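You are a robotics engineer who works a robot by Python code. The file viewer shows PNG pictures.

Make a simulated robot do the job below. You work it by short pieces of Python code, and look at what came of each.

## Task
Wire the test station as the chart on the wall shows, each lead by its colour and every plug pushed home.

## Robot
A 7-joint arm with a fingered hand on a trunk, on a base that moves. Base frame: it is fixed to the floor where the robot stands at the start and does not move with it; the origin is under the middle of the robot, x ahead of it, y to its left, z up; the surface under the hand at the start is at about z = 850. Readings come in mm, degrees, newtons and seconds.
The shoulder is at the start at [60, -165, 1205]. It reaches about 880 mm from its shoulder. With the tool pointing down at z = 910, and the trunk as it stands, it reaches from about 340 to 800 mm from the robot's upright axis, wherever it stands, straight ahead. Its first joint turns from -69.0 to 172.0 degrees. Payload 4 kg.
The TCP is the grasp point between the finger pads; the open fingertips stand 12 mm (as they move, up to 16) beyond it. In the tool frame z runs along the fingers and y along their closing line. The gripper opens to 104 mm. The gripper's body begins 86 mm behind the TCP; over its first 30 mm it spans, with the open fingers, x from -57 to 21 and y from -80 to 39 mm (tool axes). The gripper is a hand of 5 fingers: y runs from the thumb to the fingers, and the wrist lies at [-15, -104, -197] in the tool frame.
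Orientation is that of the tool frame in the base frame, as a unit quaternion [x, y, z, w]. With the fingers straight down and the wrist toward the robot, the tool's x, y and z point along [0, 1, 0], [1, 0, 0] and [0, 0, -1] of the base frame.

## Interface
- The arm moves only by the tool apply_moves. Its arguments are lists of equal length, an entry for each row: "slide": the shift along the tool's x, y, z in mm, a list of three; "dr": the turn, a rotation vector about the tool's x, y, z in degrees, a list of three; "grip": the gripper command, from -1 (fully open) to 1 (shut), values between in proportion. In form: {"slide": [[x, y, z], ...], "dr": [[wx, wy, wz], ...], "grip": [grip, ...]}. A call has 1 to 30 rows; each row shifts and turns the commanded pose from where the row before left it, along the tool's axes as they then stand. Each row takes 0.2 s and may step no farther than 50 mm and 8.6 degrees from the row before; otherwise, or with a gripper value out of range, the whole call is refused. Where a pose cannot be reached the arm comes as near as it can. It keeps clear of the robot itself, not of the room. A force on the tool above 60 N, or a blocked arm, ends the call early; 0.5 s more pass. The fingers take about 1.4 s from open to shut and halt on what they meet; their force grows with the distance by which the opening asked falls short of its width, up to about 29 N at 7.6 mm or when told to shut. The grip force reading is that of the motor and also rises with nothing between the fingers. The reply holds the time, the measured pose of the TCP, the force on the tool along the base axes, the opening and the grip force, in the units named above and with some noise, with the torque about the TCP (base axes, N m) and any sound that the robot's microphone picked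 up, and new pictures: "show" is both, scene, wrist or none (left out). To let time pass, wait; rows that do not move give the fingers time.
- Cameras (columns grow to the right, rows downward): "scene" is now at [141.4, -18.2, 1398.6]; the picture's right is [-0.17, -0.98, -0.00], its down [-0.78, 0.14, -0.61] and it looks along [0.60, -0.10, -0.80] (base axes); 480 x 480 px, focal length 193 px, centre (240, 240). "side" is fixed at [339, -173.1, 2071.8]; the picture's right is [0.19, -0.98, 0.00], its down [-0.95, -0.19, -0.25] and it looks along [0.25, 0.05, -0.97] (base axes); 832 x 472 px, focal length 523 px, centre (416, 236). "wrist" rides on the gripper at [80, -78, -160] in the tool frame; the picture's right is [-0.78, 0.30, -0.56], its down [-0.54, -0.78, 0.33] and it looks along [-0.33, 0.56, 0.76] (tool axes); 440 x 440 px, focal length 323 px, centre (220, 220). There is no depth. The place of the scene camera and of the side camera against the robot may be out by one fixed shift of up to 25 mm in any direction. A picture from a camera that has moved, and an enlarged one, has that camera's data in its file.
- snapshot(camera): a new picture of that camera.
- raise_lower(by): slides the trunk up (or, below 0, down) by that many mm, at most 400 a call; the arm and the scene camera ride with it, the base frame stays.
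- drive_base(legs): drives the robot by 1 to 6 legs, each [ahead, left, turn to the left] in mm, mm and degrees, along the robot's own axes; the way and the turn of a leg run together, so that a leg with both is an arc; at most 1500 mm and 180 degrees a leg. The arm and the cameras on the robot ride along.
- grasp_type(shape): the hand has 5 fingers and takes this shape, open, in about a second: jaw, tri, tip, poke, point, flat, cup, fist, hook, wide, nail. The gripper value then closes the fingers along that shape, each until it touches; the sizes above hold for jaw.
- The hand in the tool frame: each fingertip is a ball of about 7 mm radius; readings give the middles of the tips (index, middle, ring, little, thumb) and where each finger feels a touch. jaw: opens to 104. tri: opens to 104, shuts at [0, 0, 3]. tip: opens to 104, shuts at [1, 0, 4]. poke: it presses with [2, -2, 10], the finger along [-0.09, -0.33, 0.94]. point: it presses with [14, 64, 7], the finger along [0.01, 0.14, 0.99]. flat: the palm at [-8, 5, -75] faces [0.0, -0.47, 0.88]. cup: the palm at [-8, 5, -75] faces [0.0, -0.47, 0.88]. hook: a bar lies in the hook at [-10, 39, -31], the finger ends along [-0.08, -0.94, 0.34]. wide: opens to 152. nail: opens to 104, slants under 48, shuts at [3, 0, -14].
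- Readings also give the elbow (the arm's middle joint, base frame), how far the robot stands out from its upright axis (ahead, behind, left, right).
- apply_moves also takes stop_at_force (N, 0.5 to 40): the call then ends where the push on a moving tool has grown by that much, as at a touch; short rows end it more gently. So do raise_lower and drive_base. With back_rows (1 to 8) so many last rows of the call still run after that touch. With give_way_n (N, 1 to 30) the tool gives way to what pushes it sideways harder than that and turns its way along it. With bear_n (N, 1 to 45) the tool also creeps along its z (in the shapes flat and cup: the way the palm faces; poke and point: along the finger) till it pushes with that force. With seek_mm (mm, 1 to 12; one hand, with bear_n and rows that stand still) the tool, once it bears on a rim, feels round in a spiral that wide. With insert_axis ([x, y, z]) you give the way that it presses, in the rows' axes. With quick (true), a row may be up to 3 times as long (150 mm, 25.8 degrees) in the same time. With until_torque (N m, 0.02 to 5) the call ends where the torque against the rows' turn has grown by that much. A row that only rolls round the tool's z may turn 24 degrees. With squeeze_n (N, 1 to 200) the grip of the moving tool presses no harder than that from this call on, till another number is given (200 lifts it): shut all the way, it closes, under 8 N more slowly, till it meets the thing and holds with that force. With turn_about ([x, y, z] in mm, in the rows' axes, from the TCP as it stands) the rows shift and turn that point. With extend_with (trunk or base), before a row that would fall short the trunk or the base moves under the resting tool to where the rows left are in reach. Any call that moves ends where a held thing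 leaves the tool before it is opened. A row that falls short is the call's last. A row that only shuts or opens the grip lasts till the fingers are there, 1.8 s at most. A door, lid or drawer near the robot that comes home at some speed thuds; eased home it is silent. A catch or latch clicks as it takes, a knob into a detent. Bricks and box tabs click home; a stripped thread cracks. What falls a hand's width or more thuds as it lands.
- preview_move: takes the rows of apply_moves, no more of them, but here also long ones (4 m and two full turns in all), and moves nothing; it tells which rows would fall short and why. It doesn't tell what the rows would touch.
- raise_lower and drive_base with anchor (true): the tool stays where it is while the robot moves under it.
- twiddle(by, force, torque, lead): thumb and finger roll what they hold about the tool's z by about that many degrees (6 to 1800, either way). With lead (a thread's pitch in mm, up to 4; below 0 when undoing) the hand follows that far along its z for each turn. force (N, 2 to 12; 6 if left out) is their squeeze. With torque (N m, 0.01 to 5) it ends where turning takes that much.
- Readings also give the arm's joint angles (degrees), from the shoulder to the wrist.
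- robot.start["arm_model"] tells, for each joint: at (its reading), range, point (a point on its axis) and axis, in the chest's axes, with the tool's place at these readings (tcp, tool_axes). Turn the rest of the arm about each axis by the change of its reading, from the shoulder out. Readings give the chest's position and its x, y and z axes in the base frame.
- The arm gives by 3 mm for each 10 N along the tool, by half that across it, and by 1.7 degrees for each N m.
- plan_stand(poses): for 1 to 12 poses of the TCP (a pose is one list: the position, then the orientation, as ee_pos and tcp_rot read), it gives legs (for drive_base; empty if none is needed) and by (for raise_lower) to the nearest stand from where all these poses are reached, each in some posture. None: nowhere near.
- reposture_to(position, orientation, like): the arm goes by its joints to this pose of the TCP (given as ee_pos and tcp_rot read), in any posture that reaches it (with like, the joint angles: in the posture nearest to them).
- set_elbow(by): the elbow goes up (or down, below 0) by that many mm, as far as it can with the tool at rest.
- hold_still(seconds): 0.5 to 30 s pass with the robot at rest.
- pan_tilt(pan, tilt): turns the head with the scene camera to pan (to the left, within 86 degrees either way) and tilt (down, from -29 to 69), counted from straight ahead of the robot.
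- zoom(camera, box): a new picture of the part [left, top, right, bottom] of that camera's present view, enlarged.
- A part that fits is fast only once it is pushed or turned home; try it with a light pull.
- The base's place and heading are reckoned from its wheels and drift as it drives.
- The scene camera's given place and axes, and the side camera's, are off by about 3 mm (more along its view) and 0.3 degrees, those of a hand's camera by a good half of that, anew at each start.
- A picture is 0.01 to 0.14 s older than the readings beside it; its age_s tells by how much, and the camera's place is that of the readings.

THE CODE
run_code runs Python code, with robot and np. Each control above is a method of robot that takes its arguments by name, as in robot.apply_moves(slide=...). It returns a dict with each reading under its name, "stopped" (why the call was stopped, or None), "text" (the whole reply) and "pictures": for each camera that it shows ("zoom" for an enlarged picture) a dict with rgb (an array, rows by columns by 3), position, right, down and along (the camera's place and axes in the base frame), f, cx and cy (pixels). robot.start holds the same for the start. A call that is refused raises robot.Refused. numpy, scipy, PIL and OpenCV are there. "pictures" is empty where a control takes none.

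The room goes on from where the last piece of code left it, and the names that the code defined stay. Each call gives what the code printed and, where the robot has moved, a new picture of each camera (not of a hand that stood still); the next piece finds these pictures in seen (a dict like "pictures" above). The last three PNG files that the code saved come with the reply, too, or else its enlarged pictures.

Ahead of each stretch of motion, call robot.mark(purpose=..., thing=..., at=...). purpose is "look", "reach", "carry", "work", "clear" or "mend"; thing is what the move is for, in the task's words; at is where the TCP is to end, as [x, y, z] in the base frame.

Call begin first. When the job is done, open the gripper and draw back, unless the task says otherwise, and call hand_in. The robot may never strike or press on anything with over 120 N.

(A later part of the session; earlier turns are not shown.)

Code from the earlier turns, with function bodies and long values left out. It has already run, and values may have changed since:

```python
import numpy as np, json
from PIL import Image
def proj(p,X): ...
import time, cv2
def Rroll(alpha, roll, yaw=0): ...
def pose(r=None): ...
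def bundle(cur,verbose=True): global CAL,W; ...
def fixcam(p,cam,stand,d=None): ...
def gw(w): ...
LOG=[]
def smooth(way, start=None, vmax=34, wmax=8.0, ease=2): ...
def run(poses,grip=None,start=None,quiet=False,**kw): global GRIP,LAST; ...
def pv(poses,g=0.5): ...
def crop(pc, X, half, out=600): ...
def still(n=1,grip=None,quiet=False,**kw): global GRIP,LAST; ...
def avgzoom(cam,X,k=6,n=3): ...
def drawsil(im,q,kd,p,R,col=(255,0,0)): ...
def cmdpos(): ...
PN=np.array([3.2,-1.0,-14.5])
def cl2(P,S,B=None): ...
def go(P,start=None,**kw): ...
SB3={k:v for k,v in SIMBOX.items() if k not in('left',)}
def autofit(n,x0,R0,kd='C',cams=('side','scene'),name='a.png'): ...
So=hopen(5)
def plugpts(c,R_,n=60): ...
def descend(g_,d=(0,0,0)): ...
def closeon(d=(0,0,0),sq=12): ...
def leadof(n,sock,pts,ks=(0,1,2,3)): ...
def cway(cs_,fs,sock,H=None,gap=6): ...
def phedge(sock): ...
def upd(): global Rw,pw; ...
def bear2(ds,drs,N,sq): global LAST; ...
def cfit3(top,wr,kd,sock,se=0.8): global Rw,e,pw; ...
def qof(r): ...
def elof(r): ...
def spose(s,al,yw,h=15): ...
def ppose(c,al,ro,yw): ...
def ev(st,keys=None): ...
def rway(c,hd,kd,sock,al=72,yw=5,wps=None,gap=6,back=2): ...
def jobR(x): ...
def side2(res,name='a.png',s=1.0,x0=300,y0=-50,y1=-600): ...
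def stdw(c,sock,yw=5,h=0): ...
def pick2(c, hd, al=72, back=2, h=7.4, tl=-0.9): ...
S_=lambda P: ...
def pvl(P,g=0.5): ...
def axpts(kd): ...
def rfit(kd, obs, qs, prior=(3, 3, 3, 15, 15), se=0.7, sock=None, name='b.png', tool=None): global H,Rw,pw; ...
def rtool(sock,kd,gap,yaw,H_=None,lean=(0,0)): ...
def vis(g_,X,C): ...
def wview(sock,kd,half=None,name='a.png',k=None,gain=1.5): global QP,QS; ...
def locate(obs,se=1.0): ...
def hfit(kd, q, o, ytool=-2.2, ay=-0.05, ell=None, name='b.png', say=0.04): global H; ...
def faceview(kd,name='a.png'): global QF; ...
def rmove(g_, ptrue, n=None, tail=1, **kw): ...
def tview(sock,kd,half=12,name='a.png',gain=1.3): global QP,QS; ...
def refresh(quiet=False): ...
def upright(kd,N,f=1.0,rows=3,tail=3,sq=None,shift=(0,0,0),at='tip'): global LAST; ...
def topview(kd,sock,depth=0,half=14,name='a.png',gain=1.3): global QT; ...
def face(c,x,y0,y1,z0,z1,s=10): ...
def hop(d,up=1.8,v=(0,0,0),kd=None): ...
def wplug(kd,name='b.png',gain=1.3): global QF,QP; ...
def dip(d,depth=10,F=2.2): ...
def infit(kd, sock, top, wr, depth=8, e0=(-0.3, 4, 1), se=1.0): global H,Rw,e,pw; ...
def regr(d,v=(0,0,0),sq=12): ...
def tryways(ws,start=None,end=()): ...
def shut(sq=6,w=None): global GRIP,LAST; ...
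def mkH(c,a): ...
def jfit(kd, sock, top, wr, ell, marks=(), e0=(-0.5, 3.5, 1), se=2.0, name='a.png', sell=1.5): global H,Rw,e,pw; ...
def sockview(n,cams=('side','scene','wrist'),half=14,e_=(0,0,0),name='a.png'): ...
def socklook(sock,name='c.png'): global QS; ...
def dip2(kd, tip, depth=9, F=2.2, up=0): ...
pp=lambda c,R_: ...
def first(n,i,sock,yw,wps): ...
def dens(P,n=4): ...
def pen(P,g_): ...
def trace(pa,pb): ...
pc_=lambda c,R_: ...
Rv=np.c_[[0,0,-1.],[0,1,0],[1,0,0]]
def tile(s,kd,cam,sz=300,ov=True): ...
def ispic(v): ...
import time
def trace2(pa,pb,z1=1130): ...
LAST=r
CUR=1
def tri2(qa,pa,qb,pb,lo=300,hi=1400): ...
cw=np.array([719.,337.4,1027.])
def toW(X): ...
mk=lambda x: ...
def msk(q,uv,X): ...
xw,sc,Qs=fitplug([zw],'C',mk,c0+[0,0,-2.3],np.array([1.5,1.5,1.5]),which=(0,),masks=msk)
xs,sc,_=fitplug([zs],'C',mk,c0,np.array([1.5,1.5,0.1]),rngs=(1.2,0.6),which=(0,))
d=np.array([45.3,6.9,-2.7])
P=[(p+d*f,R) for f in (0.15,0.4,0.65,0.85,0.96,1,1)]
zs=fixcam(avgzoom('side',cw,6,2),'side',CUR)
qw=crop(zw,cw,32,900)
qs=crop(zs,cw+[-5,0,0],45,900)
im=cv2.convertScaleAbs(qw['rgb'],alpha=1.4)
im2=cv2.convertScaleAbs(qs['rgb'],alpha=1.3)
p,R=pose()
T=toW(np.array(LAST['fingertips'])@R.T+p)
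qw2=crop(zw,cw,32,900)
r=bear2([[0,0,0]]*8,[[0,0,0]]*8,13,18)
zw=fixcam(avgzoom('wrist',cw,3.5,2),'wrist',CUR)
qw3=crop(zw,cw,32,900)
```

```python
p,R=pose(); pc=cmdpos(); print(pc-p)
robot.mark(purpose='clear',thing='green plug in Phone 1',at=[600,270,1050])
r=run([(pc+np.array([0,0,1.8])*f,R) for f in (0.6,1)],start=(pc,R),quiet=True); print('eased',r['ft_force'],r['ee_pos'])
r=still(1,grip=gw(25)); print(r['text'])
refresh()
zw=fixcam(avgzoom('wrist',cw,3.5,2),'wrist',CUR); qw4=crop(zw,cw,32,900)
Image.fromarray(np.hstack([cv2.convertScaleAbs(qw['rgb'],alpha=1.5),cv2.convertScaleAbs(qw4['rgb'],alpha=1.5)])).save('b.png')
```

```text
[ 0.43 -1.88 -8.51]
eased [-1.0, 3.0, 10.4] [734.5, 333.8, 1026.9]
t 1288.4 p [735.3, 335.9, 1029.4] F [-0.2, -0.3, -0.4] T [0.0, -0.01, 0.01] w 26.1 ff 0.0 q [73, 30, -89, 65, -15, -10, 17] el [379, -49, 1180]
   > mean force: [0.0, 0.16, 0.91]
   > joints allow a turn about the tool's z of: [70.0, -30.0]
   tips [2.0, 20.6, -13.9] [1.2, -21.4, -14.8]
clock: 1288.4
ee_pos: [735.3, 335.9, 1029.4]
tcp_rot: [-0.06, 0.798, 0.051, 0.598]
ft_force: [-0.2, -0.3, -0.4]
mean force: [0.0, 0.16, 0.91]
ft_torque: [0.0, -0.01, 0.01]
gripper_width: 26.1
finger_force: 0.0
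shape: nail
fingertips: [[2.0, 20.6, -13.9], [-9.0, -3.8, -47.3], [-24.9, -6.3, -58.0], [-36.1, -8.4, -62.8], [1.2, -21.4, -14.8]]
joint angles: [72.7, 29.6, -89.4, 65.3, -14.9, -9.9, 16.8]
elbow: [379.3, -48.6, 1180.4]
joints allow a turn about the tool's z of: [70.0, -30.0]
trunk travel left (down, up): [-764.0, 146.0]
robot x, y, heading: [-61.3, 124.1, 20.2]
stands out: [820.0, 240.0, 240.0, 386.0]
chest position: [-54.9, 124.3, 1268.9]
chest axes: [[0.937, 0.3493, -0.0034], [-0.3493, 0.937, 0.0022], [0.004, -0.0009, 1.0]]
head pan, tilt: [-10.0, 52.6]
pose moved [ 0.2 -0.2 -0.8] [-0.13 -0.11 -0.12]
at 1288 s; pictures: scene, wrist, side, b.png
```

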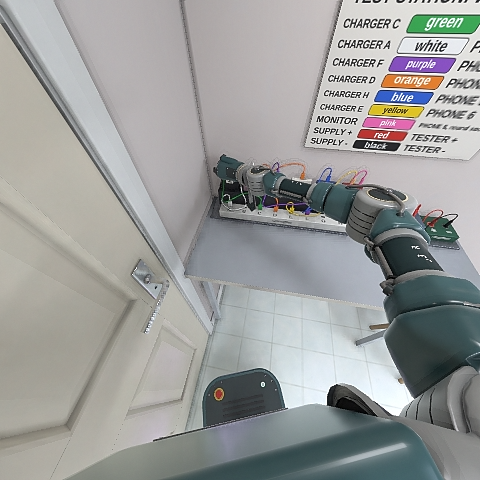

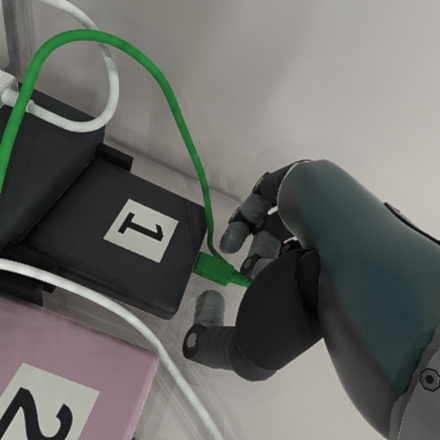

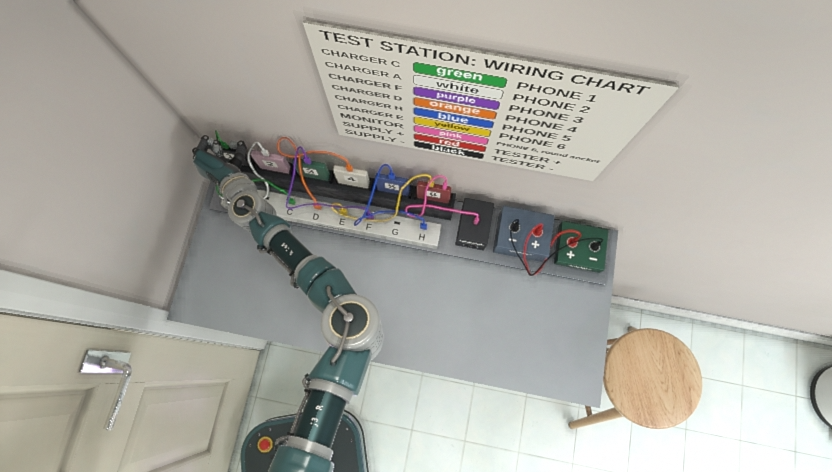

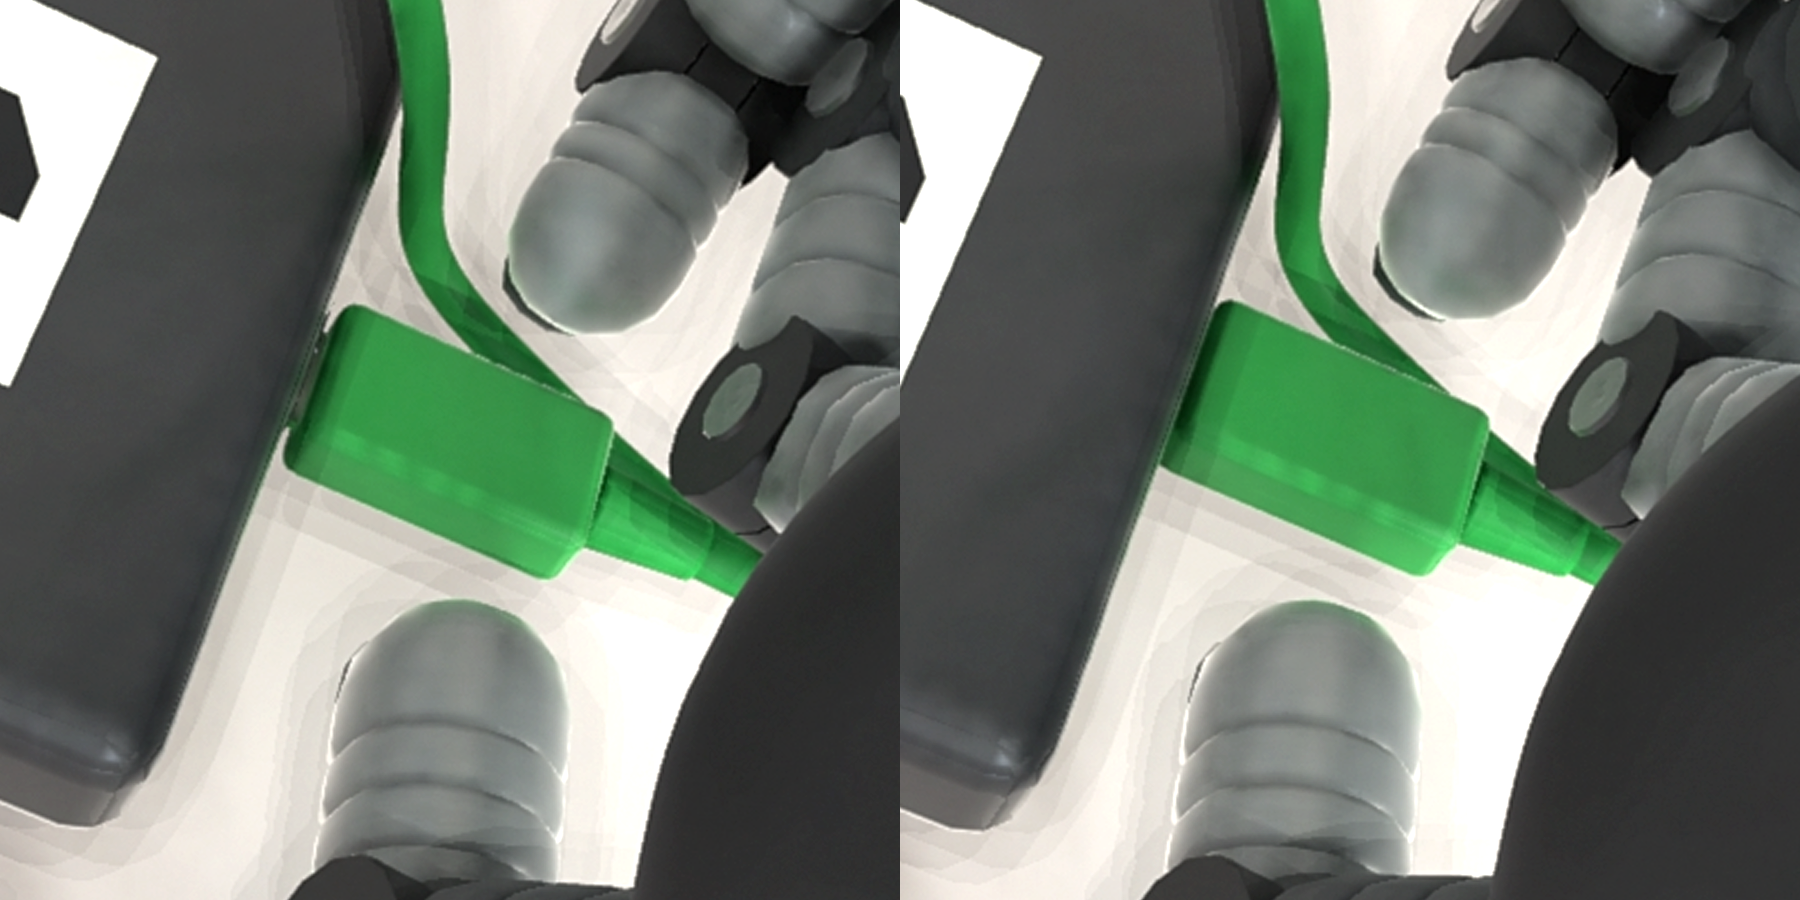

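```python
p,R=pose()
way=[(p+[-22,-3.5,2],R),(p+[-60,-11,6],R),(p+[-130,-60,14],Rroll(16,-90,12)),(np.array([555,110,1046.]),Rroll(16,-90,13)),(np.array([540,-25,1046.]),Rroll(16,-90,12))]
P=smooth(way[:2],vmax=14,ease=1)[:-1]; P=P+smooth(way[2:],start=P[-1],ease=1)
n=len(P); print(n,cl2([(a+[0,6,0],b) for a,b in P],So,SB3),pv(P))
print([round(float(np.linalg.norm(b[0]-a[0]))) for a,b in zip([(p,R)]+P[:-1],P)])
xs_=np.array([a[0] for a,b in P]); k=int(np.argmax(xs_<625)); G=list(np.interp(np.arange(n),[k,n-2],[gw(25),-1]))
if pv(P).startswith('every'):
    robot.mark(purpose='clear',thing='green plug in Phone 1',at=[540,-25,1046])
    r=go(P,start=(p,R),grip=G); r=still(1,grip=-1)
```

```text
18 {'ph1': (6.5, 0, [2, -32, -16]), 'ph2': (11.4, 0, [2, -44, -18]), 'green': (4.1, 0, [3, 18, -13]), 'white': (4.5, 0, [2, -44, -18])} every row is in reach
[6, 12, 12, 12, 12, 17, 34, 33, 33, 34, 34, 34, 34, 34, 34, 34, 34, 17]
t 1293.3 p [541.1, -26.4, 1039.8] F [0.1, 0.8, 0.7] T [-0.01, 0.0, 0.01] w 95.2 ff 0.0 q [27, 97, -62, 114, -119, -22, 116] el [171, -327, 1292]
   > joints allow a turn about the tool's z of: [290.0, -180.0]
   tips [0.8, 53.6, 3.8] [0.4, -58.5, 2.8]
   err [ 1.1 -1.4 -6.2] [-0.31 -0.35  0.09]
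t 1294.0 p [541.2, -26.6, 1039.9] F [0.1, -0.3, 0.8] T [-0.03, 0.04, 0.0] w 95.2 ff 0.1 q [27, 97, -62, 114, -119, -22, 116] el [171, -327, 1292]
   > mean force: [0.03, 0.08, 0.17]
   > joints allow a turn about the tool's z of: [290.0, -180.0]
   tips [0.8, 53.6, 3.8] [0.4, -58.5, 2.8]
at 1294 s; pictures: scene, wrist, side
```

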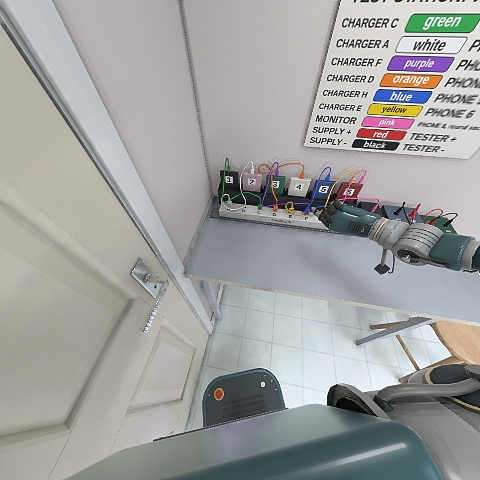

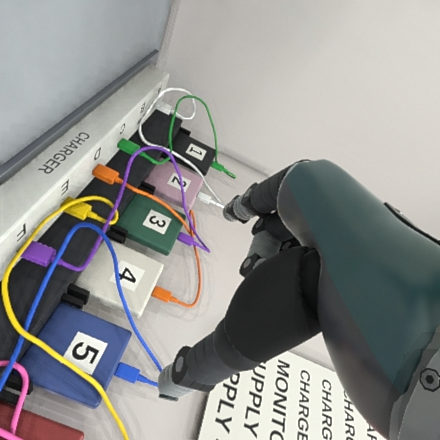

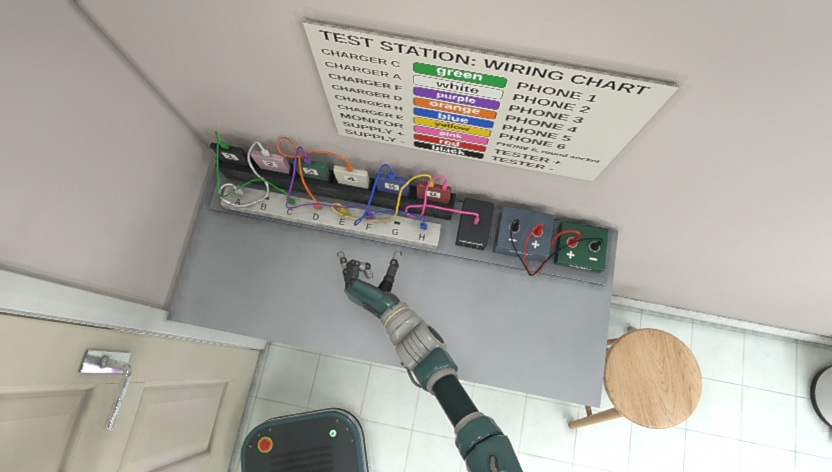

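```python
refresh()
def upcrop(pc,X,half,out):
    o=np.array(pc['position']); al=np.array(X)-o; dist=np.linalg.norm(al); al/=dist
    rt=np.cross(al,[0,0,1.]); rt/=np.linalg.norm(rt); dn=np.cross(al,rt)
    u=(np.arange(out)+0.5-out/2)/(out/2*dist/half); G=o+100*(al+u[None,:,None]*rt+u[:,None,None]*dn)
    uv=proj(pc,G).astype(np.float32)-0.5
    return cv2.remap(np.ascontiguousarray(pc['rgb']),uv[...,0],uv[...,1],cv2.INTER_CUBIC)
def tl(s,cam,half=20,out=360,n=2,dz=9):
    X=W[s]+[0,0,dz]; im=cv2.convertScaleAbs(upcrop(fixcam(avgzoom(cam,X,6,n),cam,CUR),X,half,out),alpha=1.25); cv2.putText(im,s,(4,22),0,0.8,(255,255,0),2); return im
r1=np.hstack([tl(s,'wrist') for s in ('P1','P2','P3','P4','P5')])
r2=np.hstack([tl(s,'wrist',24) for s in ('A','C','D','E','F')])
r3=np.hstack([tl(s,'scene',24) for s in ('P1','P2','P5','P6','J6')])
Image.fromarray(np.vstack([r1,r2,r3])).save('b.png')
```

```text
pose moved [-1.   1.2 -0.1] [-0.19  0.07 -0.14]
at 1333 s; pictures: b.png
```

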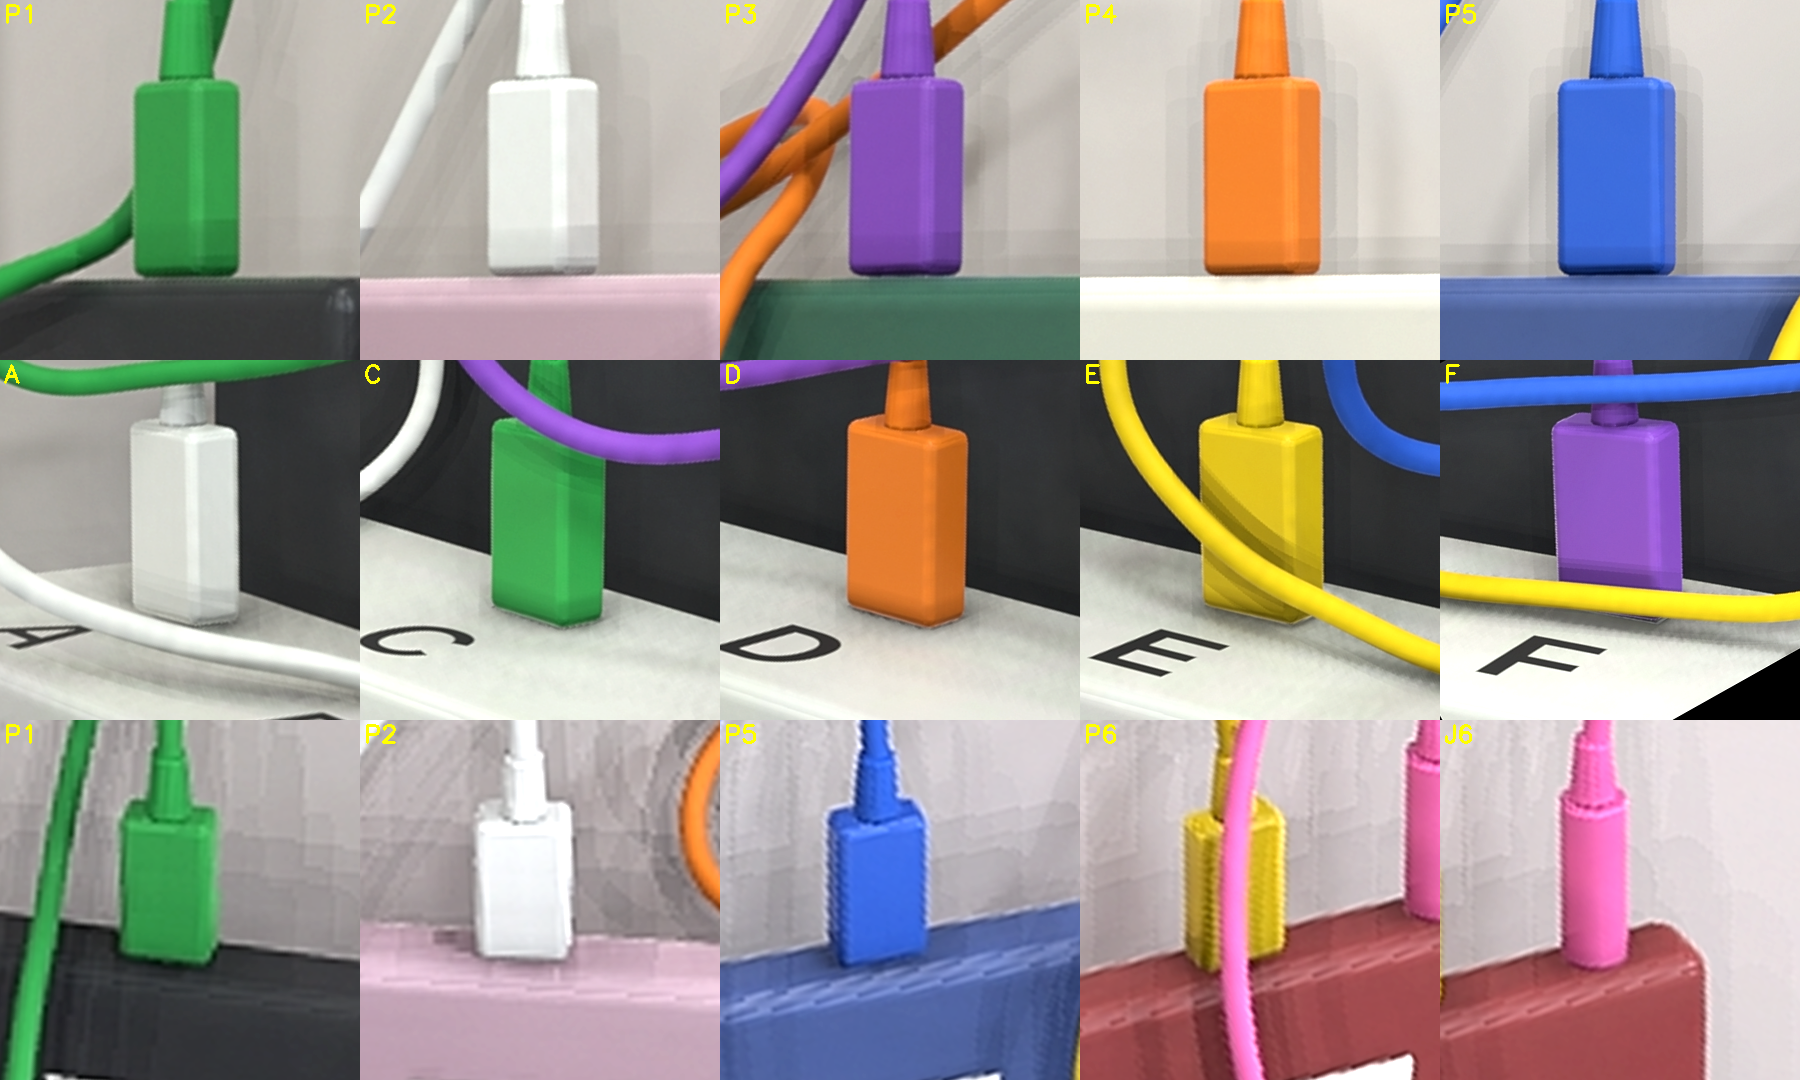

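```python
a=robot.zoom(camera='side',box=[195,110,445,252])['pictures']['zoom']['rgb']; b=robot.zoom(camera='side',box=[390,150,640,292])['pictures']['zoom']['rgb']
Image.fromarray(np.hstack([a,b])).save('b.png')
print([l for q in LOG[-12:] for l in q['text'].split('\n') if l.startswith('heard')], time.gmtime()[3:5])
```

```text
[] (16, 35)
at 1336 s; pictures: b.png
```

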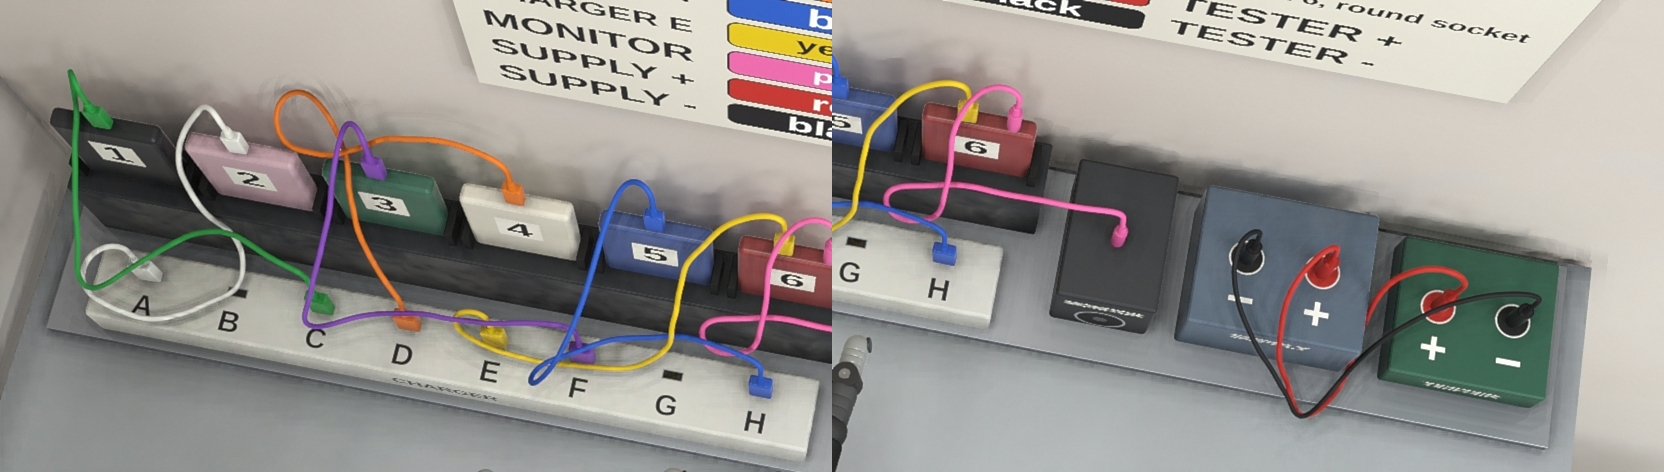

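Request:
hand_in()

```text
Handed in.
```

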